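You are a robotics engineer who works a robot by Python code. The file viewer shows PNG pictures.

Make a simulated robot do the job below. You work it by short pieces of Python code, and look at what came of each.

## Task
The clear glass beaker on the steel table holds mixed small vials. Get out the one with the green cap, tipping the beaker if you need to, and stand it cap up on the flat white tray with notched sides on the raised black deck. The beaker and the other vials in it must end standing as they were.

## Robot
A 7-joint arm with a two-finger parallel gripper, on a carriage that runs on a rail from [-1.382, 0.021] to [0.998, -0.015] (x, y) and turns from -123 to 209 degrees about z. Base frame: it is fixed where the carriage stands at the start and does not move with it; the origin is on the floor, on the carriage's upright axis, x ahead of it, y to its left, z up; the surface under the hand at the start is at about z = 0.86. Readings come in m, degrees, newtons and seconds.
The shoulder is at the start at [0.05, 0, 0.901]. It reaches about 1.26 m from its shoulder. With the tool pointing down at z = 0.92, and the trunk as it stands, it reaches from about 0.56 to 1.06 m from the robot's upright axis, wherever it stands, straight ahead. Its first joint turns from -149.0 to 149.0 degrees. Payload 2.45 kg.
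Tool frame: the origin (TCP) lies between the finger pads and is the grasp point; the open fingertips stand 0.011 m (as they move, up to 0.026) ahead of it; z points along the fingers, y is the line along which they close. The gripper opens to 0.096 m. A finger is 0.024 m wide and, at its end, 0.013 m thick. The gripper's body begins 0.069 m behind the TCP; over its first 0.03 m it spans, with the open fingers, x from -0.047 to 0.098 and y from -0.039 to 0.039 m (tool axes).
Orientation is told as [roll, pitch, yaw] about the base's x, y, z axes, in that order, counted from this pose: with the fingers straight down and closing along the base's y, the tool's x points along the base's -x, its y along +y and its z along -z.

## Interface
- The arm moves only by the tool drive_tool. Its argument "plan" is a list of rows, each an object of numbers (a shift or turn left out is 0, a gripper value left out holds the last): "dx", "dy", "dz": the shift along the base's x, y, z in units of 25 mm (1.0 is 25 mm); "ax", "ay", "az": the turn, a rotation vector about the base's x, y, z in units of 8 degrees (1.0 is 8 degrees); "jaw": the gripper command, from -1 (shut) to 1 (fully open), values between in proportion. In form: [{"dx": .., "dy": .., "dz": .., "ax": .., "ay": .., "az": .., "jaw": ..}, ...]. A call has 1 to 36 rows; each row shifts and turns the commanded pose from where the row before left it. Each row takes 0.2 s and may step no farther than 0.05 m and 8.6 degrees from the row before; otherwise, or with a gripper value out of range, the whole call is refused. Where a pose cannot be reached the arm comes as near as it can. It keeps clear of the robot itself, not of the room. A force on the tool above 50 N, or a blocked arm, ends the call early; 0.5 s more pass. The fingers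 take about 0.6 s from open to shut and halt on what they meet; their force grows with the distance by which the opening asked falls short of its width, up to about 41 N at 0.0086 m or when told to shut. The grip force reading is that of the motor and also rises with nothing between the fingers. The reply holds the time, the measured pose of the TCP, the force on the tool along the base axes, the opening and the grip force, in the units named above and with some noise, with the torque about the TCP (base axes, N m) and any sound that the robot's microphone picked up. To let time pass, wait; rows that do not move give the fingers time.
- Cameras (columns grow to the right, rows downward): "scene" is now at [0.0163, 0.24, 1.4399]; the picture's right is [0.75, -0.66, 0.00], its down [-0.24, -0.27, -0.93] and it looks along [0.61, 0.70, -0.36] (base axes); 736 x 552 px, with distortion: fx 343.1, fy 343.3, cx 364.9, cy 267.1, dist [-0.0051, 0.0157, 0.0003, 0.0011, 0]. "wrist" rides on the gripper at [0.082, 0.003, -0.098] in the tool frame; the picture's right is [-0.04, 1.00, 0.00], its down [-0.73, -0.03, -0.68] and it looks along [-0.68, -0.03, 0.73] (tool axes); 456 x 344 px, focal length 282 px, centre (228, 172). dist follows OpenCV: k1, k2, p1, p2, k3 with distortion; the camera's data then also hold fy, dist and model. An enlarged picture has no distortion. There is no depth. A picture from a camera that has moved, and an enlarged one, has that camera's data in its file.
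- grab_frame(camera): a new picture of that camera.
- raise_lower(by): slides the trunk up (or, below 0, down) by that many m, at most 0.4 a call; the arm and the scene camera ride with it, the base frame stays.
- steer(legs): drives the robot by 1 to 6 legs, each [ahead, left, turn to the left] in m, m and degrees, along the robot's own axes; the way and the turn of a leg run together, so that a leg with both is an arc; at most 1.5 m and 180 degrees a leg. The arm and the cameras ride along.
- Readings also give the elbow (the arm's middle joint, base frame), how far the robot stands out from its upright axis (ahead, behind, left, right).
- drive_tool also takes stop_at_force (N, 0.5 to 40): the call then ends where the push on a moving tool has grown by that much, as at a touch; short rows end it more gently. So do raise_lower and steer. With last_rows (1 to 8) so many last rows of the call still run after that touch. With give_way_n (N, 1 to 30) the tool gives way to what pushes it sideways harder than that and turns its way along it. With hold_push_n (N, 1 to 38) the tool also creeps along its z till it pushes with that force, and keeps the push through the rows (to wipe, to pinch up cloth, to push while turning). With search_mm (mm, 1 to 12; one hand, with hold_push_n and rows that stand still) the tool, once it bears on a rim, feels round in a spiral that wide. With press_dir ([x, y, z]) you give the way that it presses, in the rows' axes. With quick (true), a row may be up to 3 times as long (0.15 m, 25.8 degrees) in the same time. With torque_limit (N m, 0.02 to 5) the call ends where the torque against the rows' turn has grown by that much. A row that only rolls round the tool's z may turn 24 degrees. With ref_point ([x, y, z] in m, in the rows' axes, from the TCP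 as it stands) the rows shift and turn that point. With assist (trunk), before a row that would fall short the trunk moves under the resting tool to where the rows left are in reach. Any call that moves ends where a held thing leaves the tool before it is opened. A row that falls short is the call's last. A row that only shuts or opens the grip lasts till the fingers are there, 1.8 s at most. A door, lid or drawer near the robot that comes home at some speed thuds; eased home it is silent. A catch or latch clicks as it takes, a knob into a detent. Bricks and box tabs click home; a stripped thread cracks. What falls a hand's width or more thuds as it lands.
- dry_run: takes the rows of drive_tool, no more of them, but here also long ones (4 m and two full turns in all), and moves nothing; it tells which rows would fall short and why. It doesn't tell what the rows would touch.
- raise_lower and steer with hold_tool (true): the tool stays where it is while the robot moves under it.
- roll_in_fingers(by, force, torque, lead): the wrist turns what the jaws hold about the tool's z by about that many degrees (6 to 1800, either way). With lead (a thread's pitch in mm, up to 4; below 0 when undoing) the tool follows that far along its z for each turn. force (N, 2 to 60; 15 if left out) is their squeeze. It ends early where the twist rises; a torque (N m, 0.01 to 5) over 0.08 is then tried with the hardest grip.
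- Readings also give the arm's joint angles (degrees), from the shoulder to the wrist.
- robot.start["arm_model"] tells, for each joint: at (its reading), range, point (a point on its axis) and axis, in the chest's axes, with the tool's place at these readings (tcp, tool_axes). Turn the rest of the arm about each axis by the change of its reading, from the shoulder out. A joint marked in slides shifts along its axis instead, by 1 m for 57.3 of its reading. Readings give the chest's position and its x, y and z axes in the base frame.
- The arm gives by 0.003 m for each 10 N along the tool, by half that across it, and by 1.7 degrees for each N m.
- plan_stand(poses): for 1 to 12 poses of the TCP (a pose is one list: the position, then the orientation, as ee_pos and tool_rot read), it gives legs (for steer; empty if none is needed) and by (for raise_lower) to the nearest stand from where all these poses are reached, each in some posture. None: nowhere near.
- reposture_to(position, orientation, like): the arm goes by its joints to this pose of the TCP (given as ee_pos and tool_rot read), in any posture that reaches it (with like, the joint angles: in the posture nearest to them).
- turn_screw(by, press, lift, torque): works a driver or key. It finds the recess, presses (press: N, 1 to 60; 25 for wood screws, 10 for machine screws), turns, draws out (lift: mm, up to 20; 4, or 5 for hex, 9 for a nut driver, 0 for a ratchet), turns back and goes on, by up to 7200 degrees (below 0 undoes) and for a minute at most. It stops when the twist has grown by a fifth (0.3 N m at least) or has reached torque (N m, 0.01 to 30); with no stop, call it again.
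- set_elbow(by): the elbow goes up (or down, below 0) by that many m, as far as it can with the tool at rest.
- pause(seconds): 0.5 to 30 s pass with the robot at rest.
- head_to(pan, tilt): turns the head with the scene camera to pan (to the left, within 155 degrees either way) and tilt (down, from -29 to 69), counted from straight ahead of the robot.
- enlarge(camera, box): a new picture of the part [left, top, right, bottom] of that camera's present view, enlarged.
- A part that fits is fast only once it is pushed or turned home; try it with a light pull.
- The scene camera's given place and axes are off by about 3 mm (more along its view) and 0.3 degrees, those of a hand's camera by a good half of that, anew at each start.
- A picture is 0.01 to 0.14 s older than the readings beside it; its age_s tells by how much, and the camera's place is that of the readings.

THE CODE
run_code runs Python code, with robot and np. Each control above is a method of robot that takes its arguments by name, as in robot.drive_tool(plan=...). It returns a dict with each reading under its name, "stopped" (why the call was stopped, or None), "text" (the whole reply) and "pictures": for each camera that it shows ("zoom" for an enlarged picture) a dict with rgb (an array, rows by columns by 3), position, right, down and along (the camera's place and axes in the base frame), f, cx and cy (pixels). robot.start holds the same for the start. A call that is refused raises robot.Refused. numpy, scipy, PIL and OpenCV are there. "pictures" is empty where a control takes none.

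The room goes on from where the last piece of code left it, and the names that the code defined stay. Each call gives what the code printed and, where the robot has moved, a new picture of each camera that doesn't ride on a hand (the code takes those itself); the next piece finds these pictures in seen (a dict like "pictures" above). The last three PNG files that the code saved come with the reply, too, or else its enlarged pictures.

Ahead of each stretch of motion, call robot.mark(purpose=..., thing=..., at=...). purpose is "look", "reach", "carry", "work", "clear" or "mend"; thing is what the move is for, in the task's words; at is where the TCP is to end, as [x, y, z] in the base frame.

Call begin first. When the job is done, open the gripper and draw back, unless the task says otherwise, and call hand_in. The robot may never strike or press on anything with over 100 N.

Request:
begin()

```text
The code runs in /workdir/runs/start0.
clock: 0.0
ee_pos: [0.0691, 0.6567, 0.9988]
tool_rot: [0.6, 0.0, 0.1]
wrist_force: [0.2, -0.8, -0.4]
ft_torque: [-0.03, -0.01, -0.01]
width: 0.0959
grip_force: 0.0
joint angles: [-88.3, 115.7, 6.8, 8.5, 0.0, -115.2, 88.4]
elbow: [0.0675, 0.5632, 1.1715]
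trunk travel left (down, up): [-0.406, 0.304]
robot x, y, heading: [0.0006, 0.0018, -0.2]
stands out: [1.209, 1.594, 0.726, 0.219]
chest position: [-0.0004, 0.0006, 0.9009]
chest axes: [[1.0, 0.0, 0.0], [0.0, 1.0, 0.0], [0.0, 0.0, 1.0]]
head pan, tilt: [48.8, 21.2]
at 0 s; pictures: scene
```

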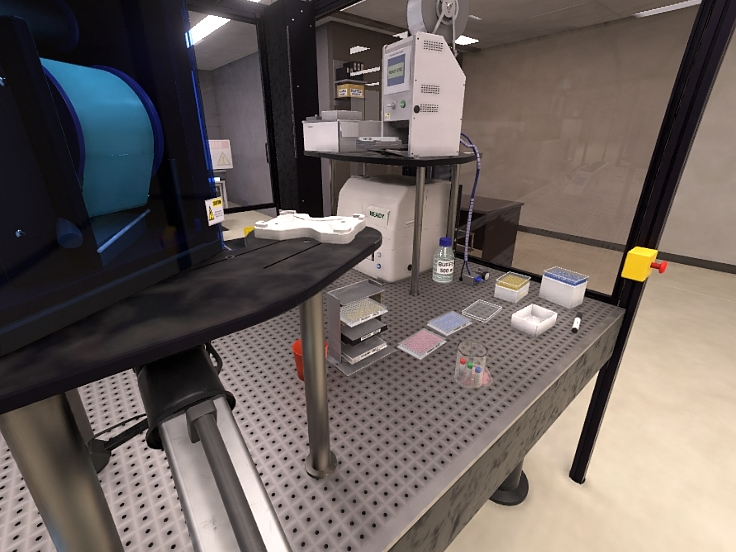

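```python
from PIL import Image
import json
s=robot.start
for k,v in s.items():
    if k not in('pictures',): print(k,v)
for k,p in s['pictures'].items():
    print(k,{a:b for a,b in p.items() if a!='rgb'})
z=robot.enlarge(camera='scene',box=[430,325,520,400]); Image.fromarray(z['pictures']['zoom']['rgb']).save('a.png'); print({a:b for a,b in z['pictures']['zoom'].items() if a!='rgb'})
z2=robot.enlarge(camera='scene',box=[240,180,390,280]); Image.fromarray(z2['pictures']['zoom']['rgb']).save('b.png')
w=robot.grab_frame(camera='wrist'); Image.fromarray(w['pictures']['wrist']['rgb']).save('c.png');print({a:b for a,b in w['pictures']['wrist'].items() if a!='rgb'})
```

```text
stopped None
text clock: 0.0
ee_pos: [0.0691, 0.6567, 0.9988]
tool_rot: [0.6, 0.0, 0.1]
wrist_force: [0.2, -0.8, -0.4]
ft_torque: [-0.03, -0.01, -0.01]
width: 0.0959
grip_force: 0.0
joint angles: [-88.3, 115.7, 6.8, 8.5, 0.0, -115.2, 88.4]
elbow: [0.0675, 0.5632, 1.1715]
trunk travel left (down, up): [-0.406, 0.304]
robot x, y, heading: [0.0006, 0.0018, -0.2]
stands out: [1.209, 1.594, 0.726, 0.219]
chest position: [-0.0004, 0.0006, 0.9009]
chest axes: [[1.0, 0.0, 0.0], [0.0, 1.0, 0.0], [0.0, 0.0, 1.0]]
head pan, tilt: [48.8, 21.2]
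clock 0.0
ee_pos [0.0691, 0.6567, 0.9988]
tool_rot [0.6, 0.0, 0.1]
wrist_force [0.2, -0.8, -0.4]
ft_torque [-0.03, -0.01, -0.01]
width 0.0959
grip_force 0.0
joint angles [-88.3, 115.7, 6.8, 8.5, 0.0, -115.2, 88.4]
elbow [0.0675, 0.5632, 1.1715]
trunk travel left (down, up) [-0.406, 0.304]
robot x, y, heading [0.0006, 0.0018, -0.2]
stands out [1.209, 1.594, 0.726, 0.219]
chest position [-0.0004, 0.0006, 0.9009]
chest axes [[1.0, 0.0, 0.0], [0.0, 1.0, 0.0], [0.0, 0.0, 1.0]]
head pan, tilt [48.8, 21.2]
arm_model {'at': [-88.32, 115.68, 6.82, 8.45, 0.01, -115.17, 88.35], 'range': [[-147.0, 147.0], [38.0, 138.0], [0.0, 17.0], [0.0, 17.0], [-164.0, 164.0], [-115.0, 115.0], [-172.0, 172.0]], 'point': [[0.05, 0.0, -0.13], [0.05, 0.0, 0.0], [0.0622, 0.4135, 0.1989], [0.0666, 0.5644, 0.2715], [0.0666, 0.5644, 0.2715], [0.0692, 0.6545, 0.3148], [0.0693, 0.6551, 0.2498]], 'axis': [[0.0, 0.0, -1.0], [0.9996, -0.0294, 0.0], [0.0265, 0.9008, 0.4333], [0.0265, 0.9008, 0.4333], [0.0265, 0.9008, 0.4333], [0.9996, -0.0293, -0.0001], [0.0002, 0.009, -1.0]], 'slides': [False, False, True, True, False, False, False], 'tcp': [0.0693, 0.6564, 0.0983], 'tool_axes': [[-1.0, 0.0006, -0.0002], [0.0006, 1.0, 0.009], [0.0002, 0.009, -1.0]]}
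scene {'position': array([0.0163, 0.24  , 1.4399]), 'right': array([ 0.7523, -0.6589,  0.    ]), 'down': array([-0.238 , -0.2718, -0.9325]), 'along': array([ 0.6144,  0.7015, -0.3613]), 'f': 343.1, 'cx': 364.9, 'cy': 267.1, 'fy': 343.3, 'dist': array([-0.0051,  0.0157,  0.0003,  0.0011,  0.    ]), 'model': 'radial', 'age_s': 0.05}
wrist {'position': array([-0.0127,  0.6602,  1.0968]), 'right': array([0.0409, 0.9991, 0.0092]), 'down': array([ 0.7338, -0.0363,  0.6784]), 'along': array([ 0.6781, -0.021 , -0.7347]), 'f': 282.4, 'cx': 228.0, 'cy': 172.0, 'age_s': 0.035}
{'position': array([0.0163, 0.24  , 1.4399]), 'right': array([ 0.7523, -0.6589,  0.    ]), 'down': array([-0.238 , -0.2718, -0.9325]), 'along': array([ 0.6144,  0.7015, -0.3613]), 'f': 2519.2, 'cx': -439.5, 'cy': -424.4, 'age_s': 0.05}
{'position': array([-0.0127,  0.6602,  1.0968]), 'right': array([0.0409, 0.9991, 0.0092]), 'down': array([ 0.7338, -0.0363,  0.6784]), 'along': array([ 0.6781, -0.021 , -0.7347]), 'f': 282.4, 'cx': 228.0, 'cy': 172.0, 'age_s': 0.035}
at 0 s; pictures: a.png, b.png, c.png
```

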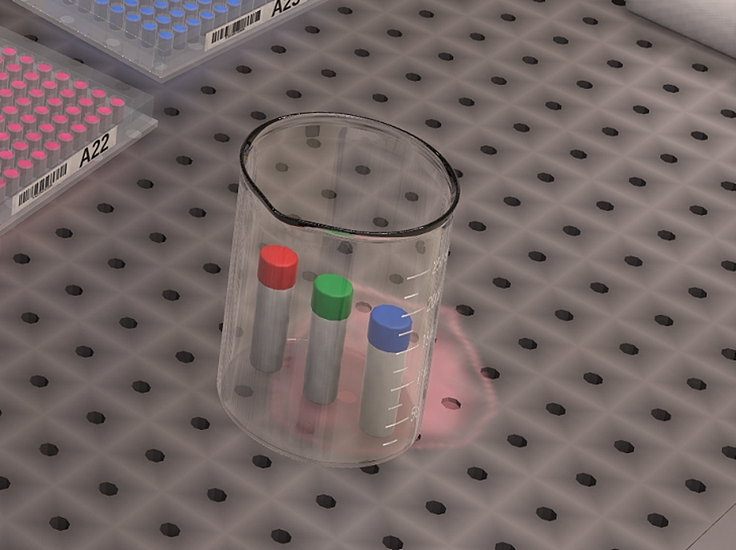

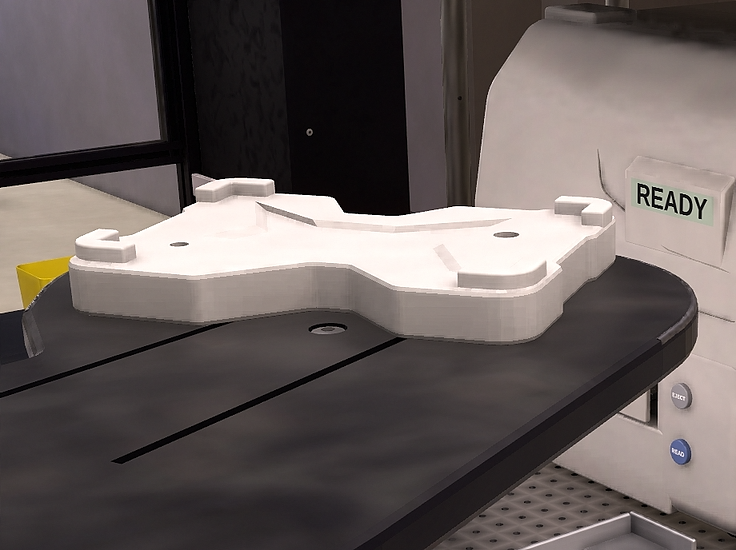

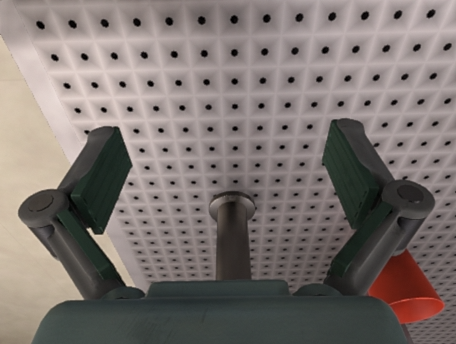

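```python
import cv2
def ray(p,u,v):
    if 'dist' in p:
        K=np.array([[p['f'],0,p['cx']],[0,p.get('fy',p['f']),p['cy']],[0,0,1]])
        x,y=cv2.undistortPoints(np.array([[[u,v]]],float),K,np.array(p['dist']))[0,0]
    else:
        x,y=(u-p['cx'])/p['f'],(v-p['cy'])/p['f']
    d=np.array(p['along'])+x*np.array(p['right'])+y*np.array(p['down'])
    return np.array(p['position']),d/np.linalg.norm(d)
def onz(p,u,v,z):
    o,d=ray(p,u,v); return o+d*(z-o[2])/d[2]
def proj(p,P):
    P=np.atleast_2d(P)-np.array(p['position'])
    x=P@p['right']/(P@p['along']); y=P@p['down']/(P@p['along'])
    if 'dist' in p:
        k1,k2,p1,p2,k3=p['dist']; r2=x*x+y*y; k=1+k1*r2+k2*r2*r2
        x,y=x*k+2*p1*x*y+p2*(r2+2*x*x), y*k+p1*(r2+2*y*y)+2*p2*x*y
    return np.c_[x*p['f']+p['cx'],y*p.get('fy',p['f'])+p['cy']]
np.set_printoptions(precision=4,suppress=True)
S0=s['pictures']['scene']; Z0=z['pictures']['zoom']; T0=z2['pictures']['zoom']; W0=w['pictures']['wrist']
for n,uv in dict(red=(266,364),green=(320,395),blue=(378,428),bl=(218,385),bf=(335,466),h1=(60,523),h2=(110,488),h3=(165,530),h4=(216,494),h5=(281,536),h6=(326,501)).items(): print(n,onz(Z0,*uv,0.86))
for n,uv in dict(pillar=(321,464),edge1=(388,550),edge2=(622,315),cup=(308,378),rack=(347,376),rack2=(392,352),pillar2=(415,294),post=(620,318),pink=(422,345),box=(534,328),bottle=(442,280)).items(): print(n,onz(S0,*uv,0.86))
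print('pillar wrist',onz(W0,232,208,0.86),'edge',onz(W0,0,35,0.86),onz(W0,135,285,0.86))
print(onz(W0,234,19,0.86),onz(W0,266,18,0.86),onz(W0,234,52,0.86))
Image.fromarray(S0['rgb']).resize((1472,1104),Image.LANCZOS).save('a.png')
```

```text
red [0.6827 0.6235 0.86  ]
green [0.6827 0.6016 0.86  ]
blue [0.6829 0.579  0.86  ]
bl [0.6606 0.628  0.86  ]
bf [0.6555 0.5781 0.86  ]
h1 [0.5653 0.6217 0.86  ]
h2 [0.5906 0.6211 0.86  ]
h3 [0.5882 0.5974 0.86  ]
h4 [0.6145 0.5964 0.86  ]
h5 [0.614  0.5712 0.86  ]
h6 [0.6388 0.5707 0.86  ]
pillar [0.2632 0.6479 0.86  ]
edge1 [0.2578 0.4639 0.86  ]
edge2 [1.3663 0.4437 0.86  ]
cup [0.3773 0.8728 0.86  ]
rack [0.4571 0.8133 0.86  ]
rack2 [0.6188 0.8105 0.86  ]
pillar2 [0.9583 1.0198 0.86  ]
post [1.3368 0.4421 0.86  ]
pink [0.7103 0.7768 0.86  ]
box [1.0543 0.6025 0.86  ]
bottle [1.1495 1.035  0.86  ]
pillar wrist [0.2695 0.656  0.86  ] edge [0.0512 0.4811 0.86  ] [0.474  0.4751 0.86  ]
[0.0478 0.6645 0.86  ] [0.0481 0.6888 0.86  ] [0.0723 0.6638 0.86  ]
at 0 s; pictures: a.png
```

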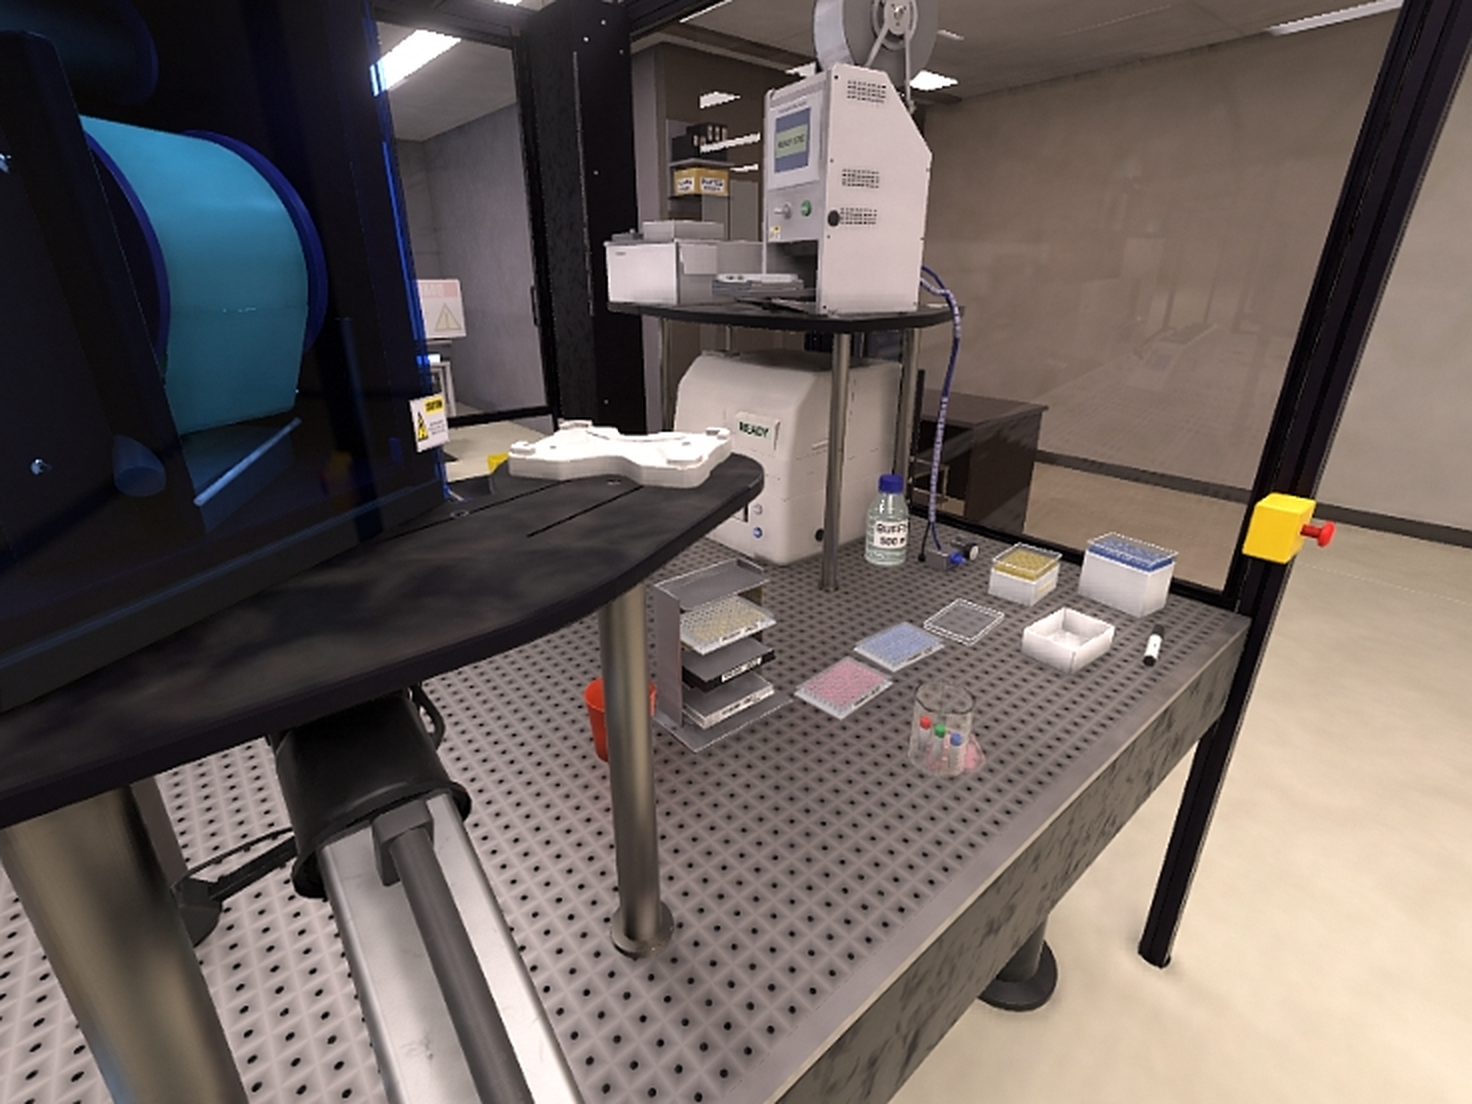

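```python
robot.mark(purpose='look',thing='raised black deck and its pillars round the hand',at=[0.069,0.657,0.999])
r=robot.head_to(pan=82,tilt=33); print(r['text'])
S1=robot.grab_frame(camera='scene')['pictures']['scene']; print({a:b for a,b in S1.items() if a!='rgb'})
Image.fromarray(S1['rgb']).resize((1472,1104),Image.LANCZOS).save('a.png')
```

```text
clock: 1.4
ee_pos: [0.0691, 0.6567, 0.9988]
tool_rot: [0.6, 0.0, 0.1]
wrist_force: [0.5, -0.4, -0.2]
ft_torque: [-0.01, 0.03, -0.03]
width: 0.0959
grip_force: 0.1
joint angles: [-88.3, 115.7, 6.8, 8.5, 0.0, -115.2, 88.4]
elbow: [0.0675, 0.5632, 1.1715]
trunk travel left (down, up): [-0.406, 0.304]
robot x, y, heading: [0.0006, 0.0018, -0.2]
stands out: [1.209, 1.594, 0.726, 0.218]
chest position: [-0.0004, 0.0006, 0.9009]
chest axes: [[1.0, 0.0, 0.0], [0.0, 1.0, 0.0], [0.0, 0.0, 1.0]]
head pan, tilt: [81.9, 33.0]
{'position': array([-0.0325,  0.2583,  1.4211]), 'right': array([ 0.9901, -0.1404,  0.    ]), 'down': array([-0.0764, -0.5388, -0.839 ]), 'along': array([ 0.1178,  0.8307, -0.5442]), 'f': 343.1, 'cx': 364.9, 'cy': 267.1, 'fy': 343.3, 'dist': array([-0.0051,  0.0157,  0.0003,  0.0011,  0.    ]), 'model': 'radial', 'age_s': 0.046}
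at 1 s; pictures: scene, a.png
```

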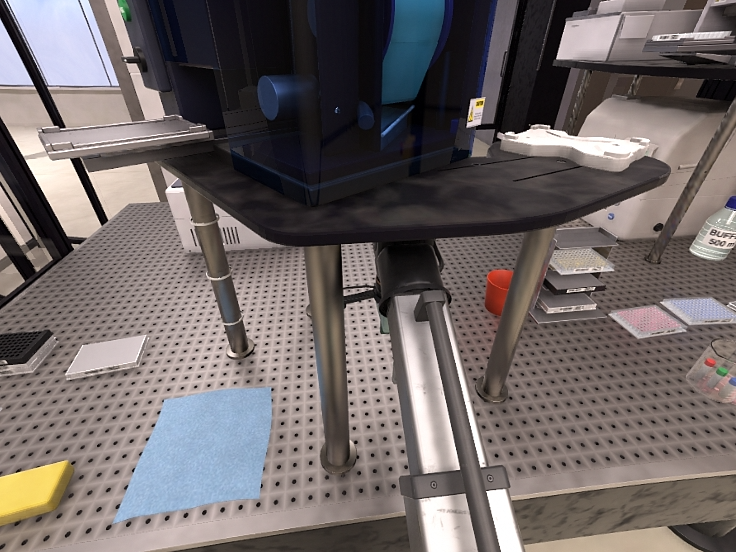

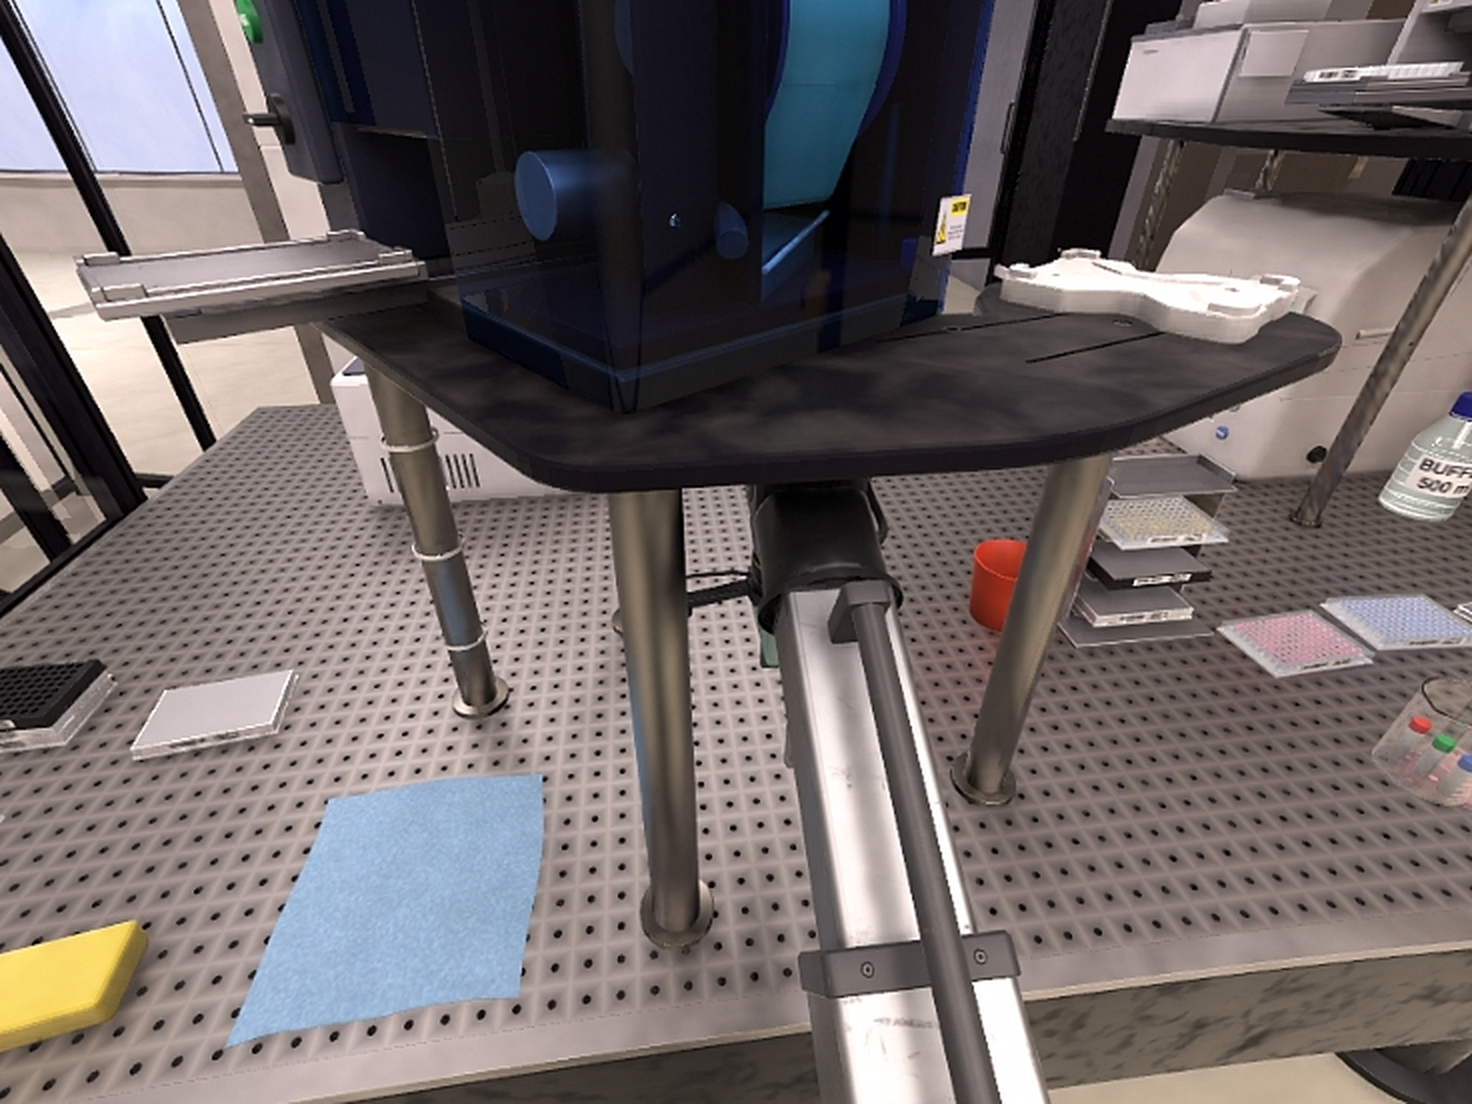

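```python
def tri(*obs):
    A=np.zeros((3,3));b=np.zeros(3);R=[]
    for p,u,v in obs:
        o,d=ray(p,u,v);M=np.eye(3)-np.outer(d,d);A+=M;b+=M@o;R.append((o,M))
    X=np.linalg.solve(A,b);return X,[round(float(np.linalg.norm(M@(X-o))),4) for o,M in R]
def zoom(cam,box,name=None):
    p=robot.enlarge(camera=cam,box=box)['pictures']['zoom']
    if name: Image.fromarray(p['rgb']).save(name)
    return p
print('left pillar',onz(S1,338,457,0.86),onz(S1,320,457,0.86),onz(S1,356,457,0.86), onz(S1,327,455,0.865),onz(S1,349,455,0.865))
print('right pillar',onz(S1,492,391,0.86))
print('edge',onz(S1,200,535,0.86),onz(S1,700,482,0.86))
T1=zoom('scene',[490,90,680,215],'a.png')
A1=zoom('scene',[290,220,470,355],'b.png')
B1=zoom('scene',[656,330,736,410],'c.png')
```

```text
left pillar [-0.0338  0.5609  0.86  ] [-0.0628  0.565   0.86  ] [-0.0049  0.5569  0.86  ] [-0.0512  0.5639  0.865 ] [-0.016  0.559  0.865]
right pillar [0.27   0.6457 0.86  ]
edge [-0.2276  0.4838  0.86  ] [0.5064 0.4529 0.86  ]
at 1 s; pictures: a.png, b.png, c.png
```

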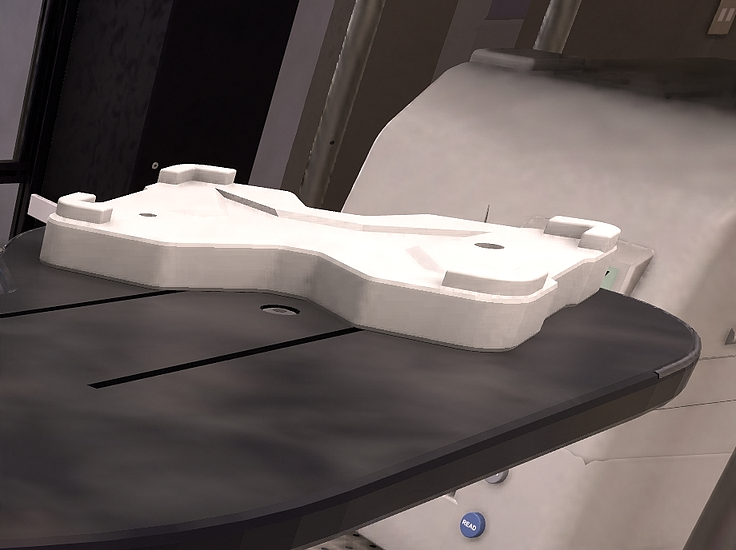

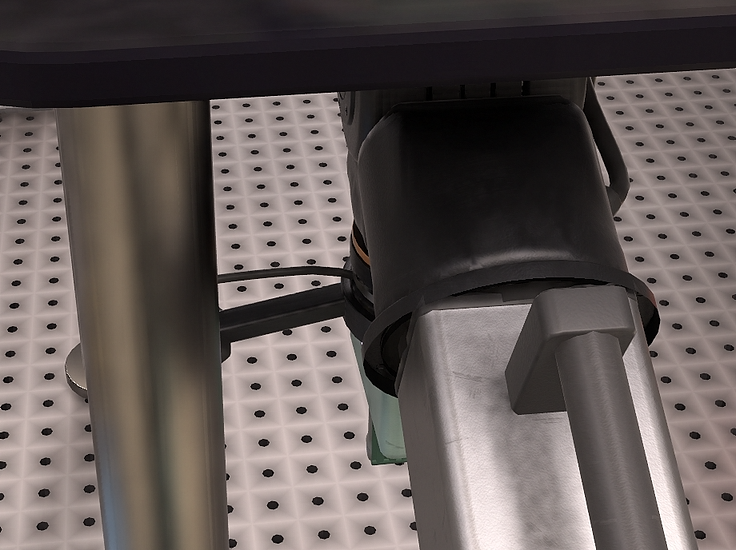

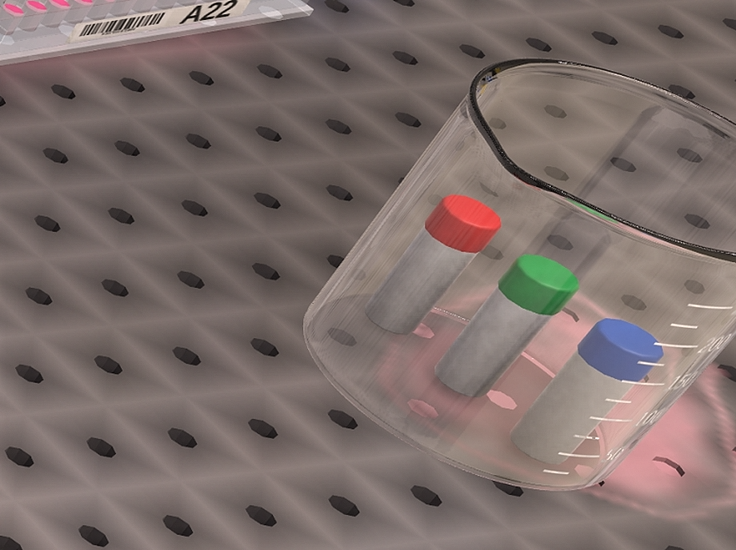

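```python
print('hole big',tri((T0,506,235),(T1,489,245)))
print('hole small',tri((T0,179,244),(T1,148,215)))
print('screw',tri((T0,327,329),(T1,280,310)))
print('slot end',tri((T0,116,461),(T1,92,386)))
for zz in (1.29,1.30):
  print(zz)
  for uv in [(530,455),(570,462),(700,462),(900,452),(1050,437),(1150,413),(1300,362),(1338,335),(620,408),(940,315),(465,335)]:
    print(uv,onz(S1,uv[0]/2,uv[1]/2,zz))
from scipy.optimize import least_squares
def circ(c,r,n=720):
    t=np.linspace(0,2*np.pi,n);return np.c_[c[0]+r*np.cos(t),c[1]+r*np.sin(t),np.full(n,c[2])]
rim=[(241,158),(262,124),(315,113),(380,125),(430,155),(458,198),(440,225),(385,234),(340,230)]
bot=[(218,385),(235,425),(280,455),(335,467),(385,461)]
def f(x):
    return [np.hypot(*(onz(Z0,u,v,x[2])[:2]-x[:2]))-x[3] for u,v in rim]+[np.hypot(*(onz(Z0,u,v,0.861)[:2]-x[:2]))-x[3]+0.0005 for u,v in bot]
o=least_squares(f,[0.68,0.6,0.95,0.035]);print(o.x,o.fun)
def vert(p,uv,xy):
    o,d=ray(p,*uv);t=((np.array(xy)-o[:2])@d[:2])/(d[:2]@d[:2]);return o+t*d
print(vert(Z0,(333,285),(0.681,0.601)),vert(Z0,(278,255),(0.681,0.623)),vert(Z0,(390,317),(0.681,0.578)))
d=(np.array([0.681,0.601,0.91])-Z0['position']);print(np.linalg.norm(d),d@Z0['along'])
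print(np.linalg.norm(onz(Z0,313,283,0.915)-onz(Z0,353,288,0.915)))
```

```text
hole big (array([0.3094, 0.6223, 1.3235]), [0.0003, 0.0003])
hole small (array([0.2324, 0.6747, 1.3233]), [0.0, 0.0])
screw (array([0.2438, 0.6162, 1.3091]), [0.0001, 0.0001])
slot end (array([0.1572, 0.5624, 1.309 ]), [0.0, 0.0])
1.29
(530, 455) [-0.08   0.532  1.29 ]
(570, 462) [-0.0627  0.5229  1.29  ]
(700, 462) [-0.0087  0.5152  1.29  ]
(900, 452) [0.0775 0.5125 1.29  ]
(1050, 437) [0.1493 0.5176 1.29  ]
(1150, 413) [0.211  0.5362 1.29  ]
(1300, 362) [0.3407 0.5907 1.29  ]
(1338, 335) [0.4044 0.6319 1.29  ]
(620, 408) [-0.0415  0.5785  1.29  ]
(940, 315) [0.1787 0.7137 1.29  ]
(465, 335) [-0.1385  0.7129  1.29  ]
1.3
(530, 455) [-0.0764  0.5111  1.3   ]
(570, 462) [-0.0604  0.5027  1.3   ]
(700, 462) [-0.0105  0.4956  1.3   ]
(900, 452) [0.0691 0.4931 1.3   ]
(1050, 437) [0.1355 0.4978 1.3   ]
(1150, 413) [0.1925 0.515  1.3   ]
(1300, 362) [0.3122 0.5653 1.3   ]
(1338, 335) [0.3711 0.6034 1.3   ]
(620, 408) [-0.0408  0.5541  1.3   ]
(940, 315) [0.1626 0.6789 1.3   ]
(465, 335) [-0.1304  0.6782  1.3   ]
[0.6785 0.6003 0.9537 0.0343] [-0.0002  0.001   0.0009 -0.0004 -0.0019  0.0008  0.0017 -0.0005 -0.0007
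 -0.0007  0.0001  0.0003 -0.0002 -0.0001]
[0.6809 0.6012 0.907 ] [0.681  0.623  0.9071] [0.6804 0.5792 0.9069]
0.9235481037823638 0.8530860499999999
0.012871724460207973
at 1 s; pictures: none, as the robot has not moved
```

```python
F0=zoom('wrist',[0,100,200,320],'a.png')
F1=zoom('wrist',[270,100,456,320],'b.png')
print(F0['rgb'].shape,F1['rgb'].shape)
```

```text
(344, 456, 3) (344, 456, 3)
at 1 s; pictures: a.png, b.png
```

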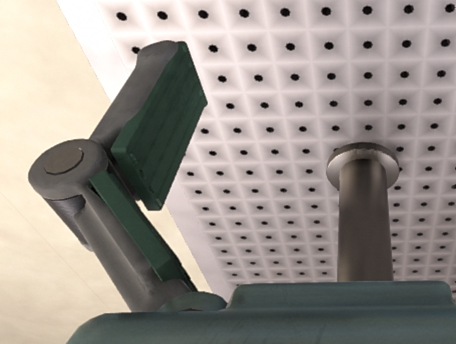

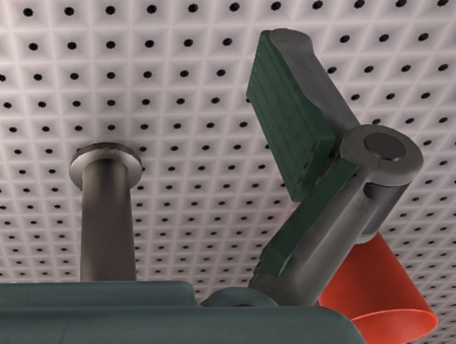

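```python
from scipy.spatial.transform import Rotation as Rot
R0=np.diag([-1.,1,-1])
def Rtool(rpy): return Rot.from_euler('xyz',rpy,degrees=True).as_matrix()@R0
def rpy_of(R): return Rot.from_matrix(R@R0.T).as_euler('xyz',degrees=True)
def intool(p,st):
    R=Rtool(st['tool_rot']);q=dict(p);q['position']=R.T@(np.array(p['position'])-st['ee_pos'])
    for k in('right','down','along'):q[k]=R.T@np.array(p[k])
    return q
def onax(p,u,v,ax,val):
    o,d=ray(p,u,v);return o+d*(val-o[ax])/d[ax]
f0=intool(F0,s);f1=intool(F1,s);print(f0['position'])
for n,uv in dict(padtip_near=(186,42),padtip_far=(207,101),padbase_far=(160,209),padbase_near=(128,153)).items(): print(n,onax(f0,*uv,1,-0.048))
for n,uv in dict(padtip_near=(263,31),padtip_far=(247,92),padbase_far=(293,200),padbase_near=(319,141)).items(): print(n,onax(f1,*uv,1,0.048))
for X in(0.011,0.013):
  for n,uv in dict(tip_in=(186,42),tip_out=(140,51),pb=(112,150),outer_base=(88,139),kn=(63,158),kn_out=(29,172),kn_in=(100,155),root=(185,303)).items(): print(X,n,onax(f0,*uv,0,X))
  for n,uv in dict(tip_out=(310,38),outer_base=(360,125),kn=(385,145),kn_out=(423,160),root=(240,298)).items(): print(X,n,onax(f1,*uv,0,X))
```

```text
[ 0.0818  0.0047 -0.098 ]
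padtip_near [ 0.012  -0.048   0.0101]
padtip_far [-0.0106 -0.048   0.0098]
padbase_far [-0.0079 -0.048  -0.0339]
padbase_near [ 0.0125 -0.048  -0.0336]
padtip_near [0.0118 0.048  0.0099]
padtip_far [-0.0116  0.048   0.0108]
padbase_far [-0.009   0.048  -0.0332]
padbase_near [ 0.0122  0.048  -0.0335]
0.011 tip_in [ 0.011  -0.0487  0.0116]
0.011 tip_out [ 0.011  -0.0611  0.0077]
0.011 pb [ 0.011  -0.0532 -0.0312]
0.011 outer_base [ 0.011  -0.0603 -0.0275]
0.011 kn [ 0.011  -0.0634 -0.0332]
0.011 kn_out [ 0.011  -0.0689 -0.037 ]
0.011 kn_in [ 0.011  -0.0553 -0.0326]
0.011 root [ 0.011  -0.0265 -0.066 ]
0.011 tip_out [0.011  0.0603 0.0067]
0.011 outer_base [ 0.011   0.0593 -0.0279]
0.011 kn [ 0.011   0.0619 -0.0341]
0.011 kn_out [ 0.011   0.0674 -0.0385]
0.011 root [ 0.011   0.0242 -0.0661]
0.013 tip_in [ 0.013  -0.0472  0.0085]
0.013 tip_out [ 0.013  -0.0592  0.0047]
0.013 pb [ 0.013  -0.0515 -0.0331]
0.013 outer_base [ 0.013  -0.0585 -0.0295]
0.013 kn [ 0.013  -0.0614 -0.035 ]
0.013 kn_out [ 0.013  -0.0669 -0.0387]
0.013 kn_in [ 0.013  -0.0536 -0.0344]
0.013 root [ 0.013  -0.0257 -0.0669]
0.013 tip_out [0.013  0.0587 0.0038]
0.013 outer_base [ 0.013   0.0578 -0.0299]
0.013 kn [ 0.013   0.0603 -0.0359]
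0.013 kn_out [ 0.013   0.0657 -0.0401]
0.013 root [ 0.013   0.0236 -0.067 ]
at 1 s; pictures: none, as the robot has not moved
```

```python
from scipy.interpolate import CubicSpline, PchipInterpolator
def jaw(wd): return float(np.clip(2*wd/0.096-1,-1,1))
def rows_from(P,Rs,J=None):
    rows=[]
    for i in range(1,len(P)):
        d=(P[i]-P[i-1])/0.025; a=Rot.from_matrix(Rs[i]@Rs[i-1].T).as_rotvec(degrees=True)/8
        r=dict(dx=float(d[0]),dy=float(d[1]),dz=float(d[2]),ax=float(a[0]),ay=float(a[1]),az=float(a[2]))
        if J is not None and J[i] is not None: r['jaw']=float(J[i])
        rows.append(r)
    return rows
def ease(t,a=0.2):
    t=np.clip(t,0,1);v=1/(1-a)
    return np.where(t<a,v*t*t/(2*a),np.where(t>1-a,1-v*(1-t)**2/(2*a),v*(t-a/2)))
def path(st,way,rpy,n,wd=None,rot=(0,1),jw=(0,1)):
    W=np.array([st['ee_pos']]+list(way),float);L=np.r_[0,np.cumsum(np.linalg.norm(np.diff(W,axis=0),axis=1))]
    u=ease(np.linspace(0,1,n+1))
    P=CubicSpline(L/L[-1],W,bc_type='natural')(u)
    Ra=Rtool(st['tool_rot']);rv=Rot.from_matrix(Rtool(rpy)@Ra.T).as_rotvec()
    k=np.clip((u-rot[0])/(rot[1]-rot[0]),0,1)
    Rs=[Rot.from_rotvec(rv*x).as_matrix()@Ra for x in k]
    J=None
    if wd is not None:
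        k=np.clip((u-jw[0])/(jw[1]-jw[0]),0,1);J=[jaw(st['width']+(wd-st['width'])*x) for x in k]
    return rows_from(P,Rs,J),P
st=r
rows,P=path(st,[(0.125,0.60,0.958),(0.18,0.54,0.934),(0.26,0.505,0.928),(0.36,0.51,0.95),(0.52,0.555,1.015),(0.679,0.598,1.025)],[0,0,89],26,wd=0.024,rot=(0.17,0.95),jw=(0,0.3))
print(P)
print(np.hypot(P[:,0]-0.268,P[:,1]-0.647).min(),np.hypot(P[:,0]+0.034,P[:,1]-0.561).min())
print(robot.dry_run(plan=rows)['text'])
print(robot.plan_stand(poses=[[0.27,0.65,1.42,0,0,90],[0.27,0.65,1.385,0,0,90]]))
```

```text
[[0.0691 0.6567 0.9988]
 [0.0712 0.6547 0.9972]
 [0.0774 0.6489 0.9924]
 [0.0878 0.639  0.9844]
 [0.1022 0.6247 0.9737]
 [0.1204 0.6053 0.961 ]
 [0.1407 0.581  0.9488]
 [0.1623 0.5562 0.9392]
 [0.1875 0.5344 0.9324]
 [0.2174 0.5177 0.9283]
 [0.2501 0.507  0.9275]
 [0.2838 0.5025 0.9305]
 [0.3173 0.5035 0.937 ]
 [0.3501 0.5081 0.9466]
 [0.3819 0.5147 0.9585]
 [0.4126 0.5226 0.972 ]
 [0.4427 0.5312 0.9858]
 [0.4727 0.5404 0.9989]
 [0.503  0.5498 1.0101]
 [0.5341 0.5592 1.0182]
 [0.5661 0.5682 1.0231]
 [0.5987 0.5771 1.0254]
 [0.6274 0.5847 1.0259]
 [0.6499 0.5905 1.0257]
 [0.6661 0.5947 1.0253]
 [0.6758 0.5972 1.0251]
 [0.679  0.598  1.025 ]]
0.1384138151130332 0.1406701816306497
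every row is in reach
{'stopped': None, 'text': 'legs: None\nby: None', 'legs': None, 'by': None, 'pictures': {}}
at 1 s; pictures: scene
```

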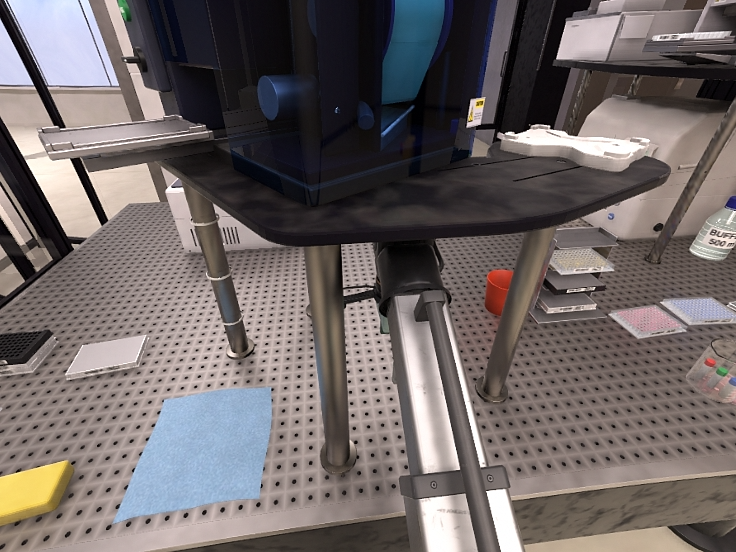

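```python
for pose in ([0.27,0.65,1.386,0,0,90],[0.27,0.65,1.386,0,0,0],[0.27,0.65,1.386,0,0,180],[0.27,0.65,1.35,0,0,90],[0.27,0.65,1.386,10,0,90],[0.27,0.65,1.386,5,0,90],[0.27,0.65,1.41,10,0,90]):
    print(pose,robot.plan_stand(poses=[pose])['text'].replace('\n',' '))
for cx,zz in((0.85,1.386),(0.88,1.41),(0.92,1.42),(0.95,1.43)):
    tgt=np.array([0.27-cx,0.663,zz-0.29]);d=(tgt-st['ee_pos'])/0.025
    print(cx,zz,robot.dry_run(plan=[dict(dx=d[0],dy=d[1],az=90/8),dict(dz=d[2])])['text'])
```

```text
[0.27, 0.65, 1.386, 0, 0, 90] legs: None by: None
[0.27, 0.65, 1.386, 0, 0, 0] legs: None by: None
[0.27, 0.65, 1.386, 0, 0, 180] legs: None by: None
[0.27, 0.65, 1.35, 0, 0, 90] legs: [[-0.1557, 0.0024, 0.0], [0.0, 0.0, -15.0]] by: 0.3
[0.27, 0.65, 1.386, 10, 0, 90] legs: [[0.5295, -0.0081, 0.0], [0.0, 0.0, 15.0]] by: 0.3
[0.27, 0.65, 1.386, 5, 0, 90] legs: None by: None
[0.27, 0.65, 1.41, 10, 0, 90] legs: None by: None
0.85 1.386 would fall short: row 1, 2 (row 1: the arm would meet the robot's body; short by 0.513 m and 71.0 degrees; no clear posture reaches the last pose from here; with assist the robot looks for a place from which the rows are in reach)
0.88 1.41 would fall short: row 1, 2 (row 1: the arm would meet the robot's body; short by 0.542 m and 72.0 degrees; no clear posture reaches the last pose from here; with assist the robot looks for a place from which the rows are in reach)
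0.92 1.42 would fall short: row 1, 2 (row 1: the arm would meet the robot's body; short by 0.583 m and 73.0 degrees; no clear posture reaches the last pose from here; with assist the robot looks for a place from which the rows are in reach)
0.95 1.43 would fall short: row 1, 2 (row 1: the arm would meet the robot's body; short by 0.613 m and 74.0 degrees; no clear posture reaches the last pose from here; with assist the robot looks for a place from which the rows are in reach)
at 1 s; pictures: scene
```

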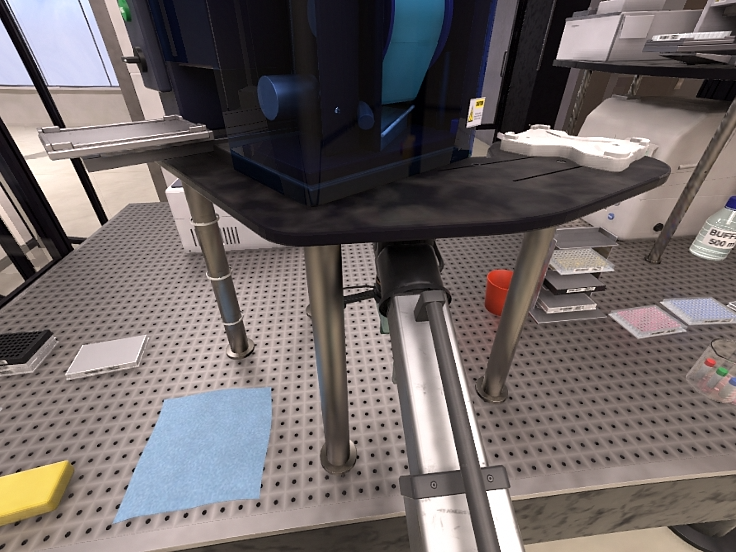

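```python
for cx,hd,zz in((0.88,90,1.386),(0.92,90,1.40),(0.96,90,1.415),(0.98,90,1.425),(0.96,70,1.425),(0.98,70,1.435)):
    v=Rot.from_euler('z',-hd,degrees=True).apply([0.27-cx,0.664,0]);tgt=np.array([v[0],v[1],zz-0.30]);d=(tgt-st['ee_pos'])/0.025
    print(cx,hd,zz,tgt,robot.dry_run(plan=[dict(dx=d[0],dy=d[1],az=(90-hd)/8),dict(dz=d[2])])['text'])
print(robot.plan_stand(poses=[[0.8,0.65,1.41,0,0,90]])['text'])
```

```text
0.88 90 1.386 [0.664 0.61  1.086] every row is in reach
0.92 90 1.4 [0.664 0.65  1.1  ] every row is in reach
0.96 90 1.415 [0.664 0.69  1.115] every row is in reach
0.98 90 1.425 [0.664 0.71  1.125] every row is in reach
0.96 70 1.425 [0.388  0.8755 1.125 ] every row is in reach
0.98 70 1.435 [0.3811 0.8943 1.135 ] every row is in reach
legs: [[0.15, -0.0023, 0.0]]
by: 0.3
at 1 s; pictures: scene
```

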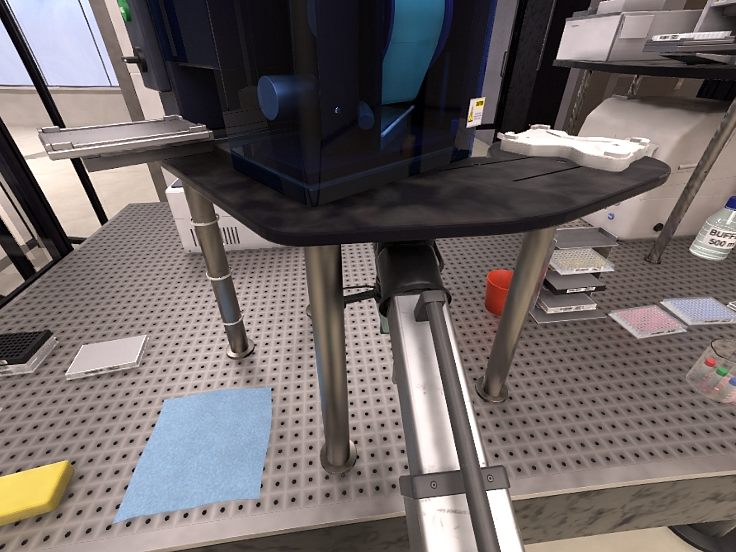

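```python
rows,P=path(st,[(0.132,0.612,0.962),(0.182,0.543,0.935),(0.26,0.505,0.928),(0.36,0.51,0.95),(0.52,0.555,1.010),(0.679,0.599,1.018)],[0,0,89],30,wd=0.024,rot=(0.17,0.95),jw=(0,0.3))
print(np.hypot(P[:,0]-0.268,P[:,1]-0.647).min(),np.hypot(P[:,0]+0.034,P[:,1]-0.561).min())
t=robot.dry_run(plan=rows)['text'];print(t)
if t.startswith('every'):
    robot.mark(purpose='reach',thing='vial with the green cap',at=[0.679,0.599,1.018])
    st=robot.drive_tool(plan=rows);print(st['text'],st['stopped'],list(st['pictures']))
    robot.mark(purpose='look',thing='beaker and the vial with the green cap',at=[0.679,0.599,1.018])
    st=robot.head_to(pan=35,tilt=28)
    W1=robot.grab_frame(camera='wrist')['pictures']['wrist'];Image.fromarray(W1['rgb']).resize((912,688),Image.LANCZOS).save('a.png')
    S2=robot.grab_frame(camera='scene')['pictures']['scene']
    c=proj(S2,[0.679,0.6,0.97])[0];print(c)
    Z2=zoom('scene',[int(c[0]-70),int(c[1]-55),int(c[0]+70),int(c[1]+50)],'b.png')
```

```text
0.13244842550535 0.1406701816306497
every row is in reach
clock: 7.7
ee_pos: [0.6786, 0.5991, 1.0172]
tool_rot: [0.1, 0.1, 88.8]
wrist_force: [-0.4, -0.6, 0.6]
ft_torque: [0.01, -0.02, 0.01]
width: 0.0229
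grip_force: 0.1
joint angles: [-43.6, 111.0, 12.8, 14.2, 0.0, -111.2, -45.2]
elbow: [0.6128, 0.5337, 1.2007]
joints allow a turn about the tool's z of: [210.0, -120.0]
trunk travel left (down, up): [-0.406, 0.304]
robot x, y, heading: [0.0006, 0.0018, -0.2]
stands out: [1.209, 1.594, 0.651, 0.218]
chest position: [-0.0004, 0.0006, 0.9009]
chest axes: [[1.0, 0.0, 0.0], [0.0, 1.0, 0.0], [0.0, 0.0, 1.0]]
head pan, tilt: [81.9, 33.0] None []
[389.5581 287.8918]
at 9 s; pictures: scene, a.png, b.png
```

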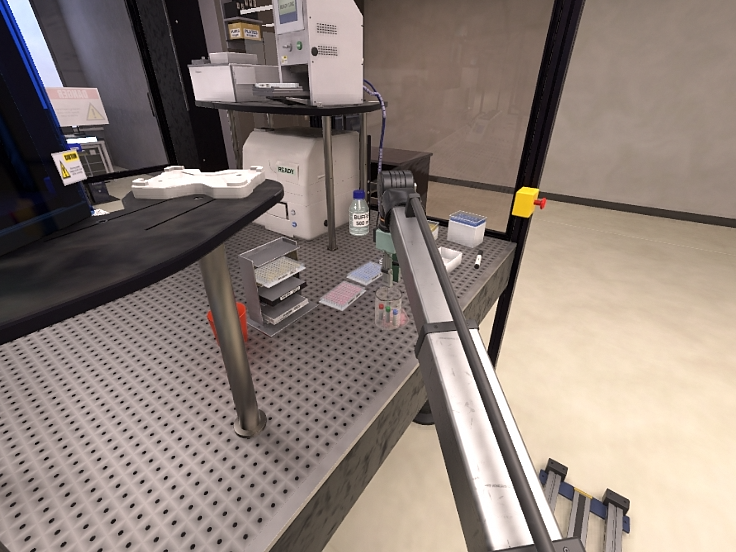

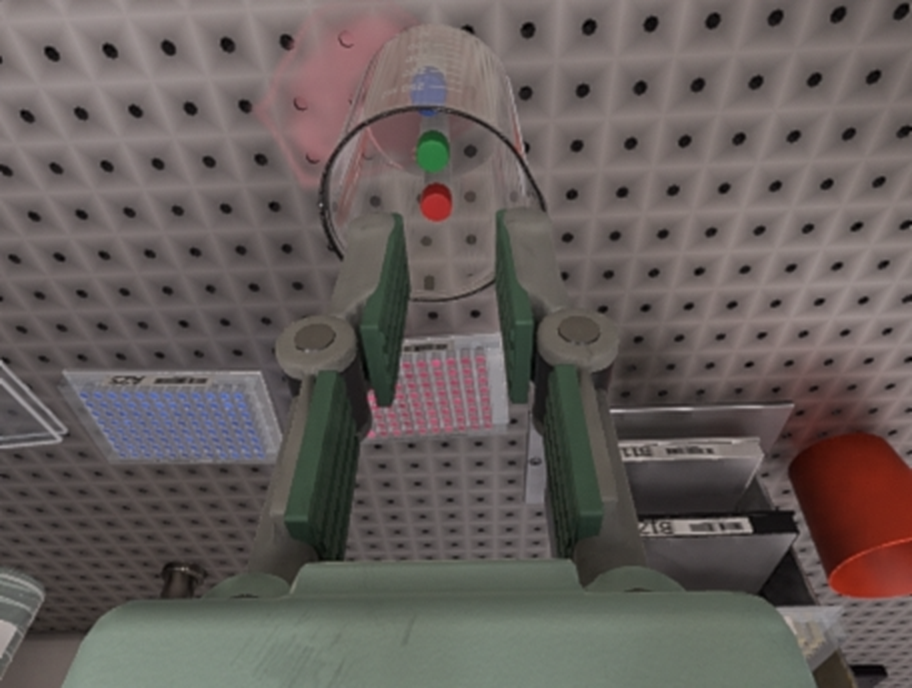

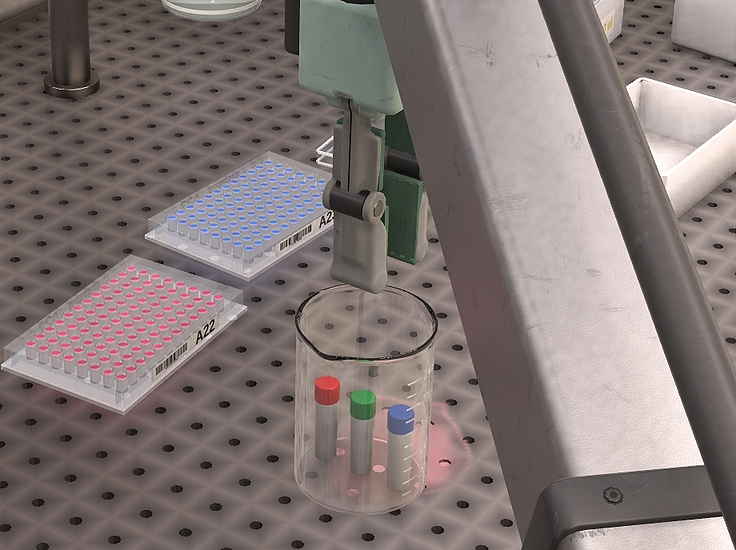

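```python
def zs(cam,box,name,k=2):
    p=zoom(cam,box);im=Image.fromarray(p['rgb']);im.resize((im.width*k,im.height*k),Image.LANCZOS).save(name)
    q=dict(p);q['f']=p['f']*k;q['cx']=(p['cx']+0.5)*k-0.5;q['cy']=(p['cy']+0.5)*k-0.5;q['rgb']=np.array(im.resize((im.width*k,im.height*k),Image.LANCZOS));return q
st1=st;print(st['ee_pos'],st['tool_rot'],st['width'])
WA=zs('wrist',[130,22,310,158],'a.png')
WB=zs('wrist',[125,90,325,241],'b.png')
ZA=zs('scene',[335,250,440,329],'c.png')
for p in(WA,WB,ZA):print({a:b for a,b in p.items() if a!='rgb'})
```

```text
[0.6785, 0.5991, 1.0173] [0.1, 0.1, 88.8] 0.0229
{'position': array([0.6737, 0.5183, 1.1173]), 'right': array([-0.9982,  0.0606,  0.0017]), 'down': array([0.0457, 0.7335, 0.6781]), 'along': array([ 0.0397,  0.6769, -0.735 ]), 'f': 1428.8, 'cx': 496.9, 'cy': 759.3, 'age_s': 0.02}
{'position': array([0.6737, 0.5183, 1.1173]), 'right': array([-0.9982,  0.0606,  0.0017]), 'down': array([0.0457, 0.7335, 0.6781]), 'along': array([ 0.0397,  0.6769, -0.735 ]), 'f': 1286.8, 'cx': 470.1, 'cy': 374.1, 'age_s': 0.02}
{'position': array([0.0297, 0.2223, 1.4288]), 'right': array([ 0.5735, -0.8192,  0.    ]), 'down': array([-0.3851, -0.2696, -0.8826]), 'along': array([ 0.723 ,  0.5062, -0.4701]), 'f': 4780.4, 'cx': 421.7, 'cy': 238.3, 'age_s': 0.035}
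at 9 s; pictures: a.png, b.png, c.png
```

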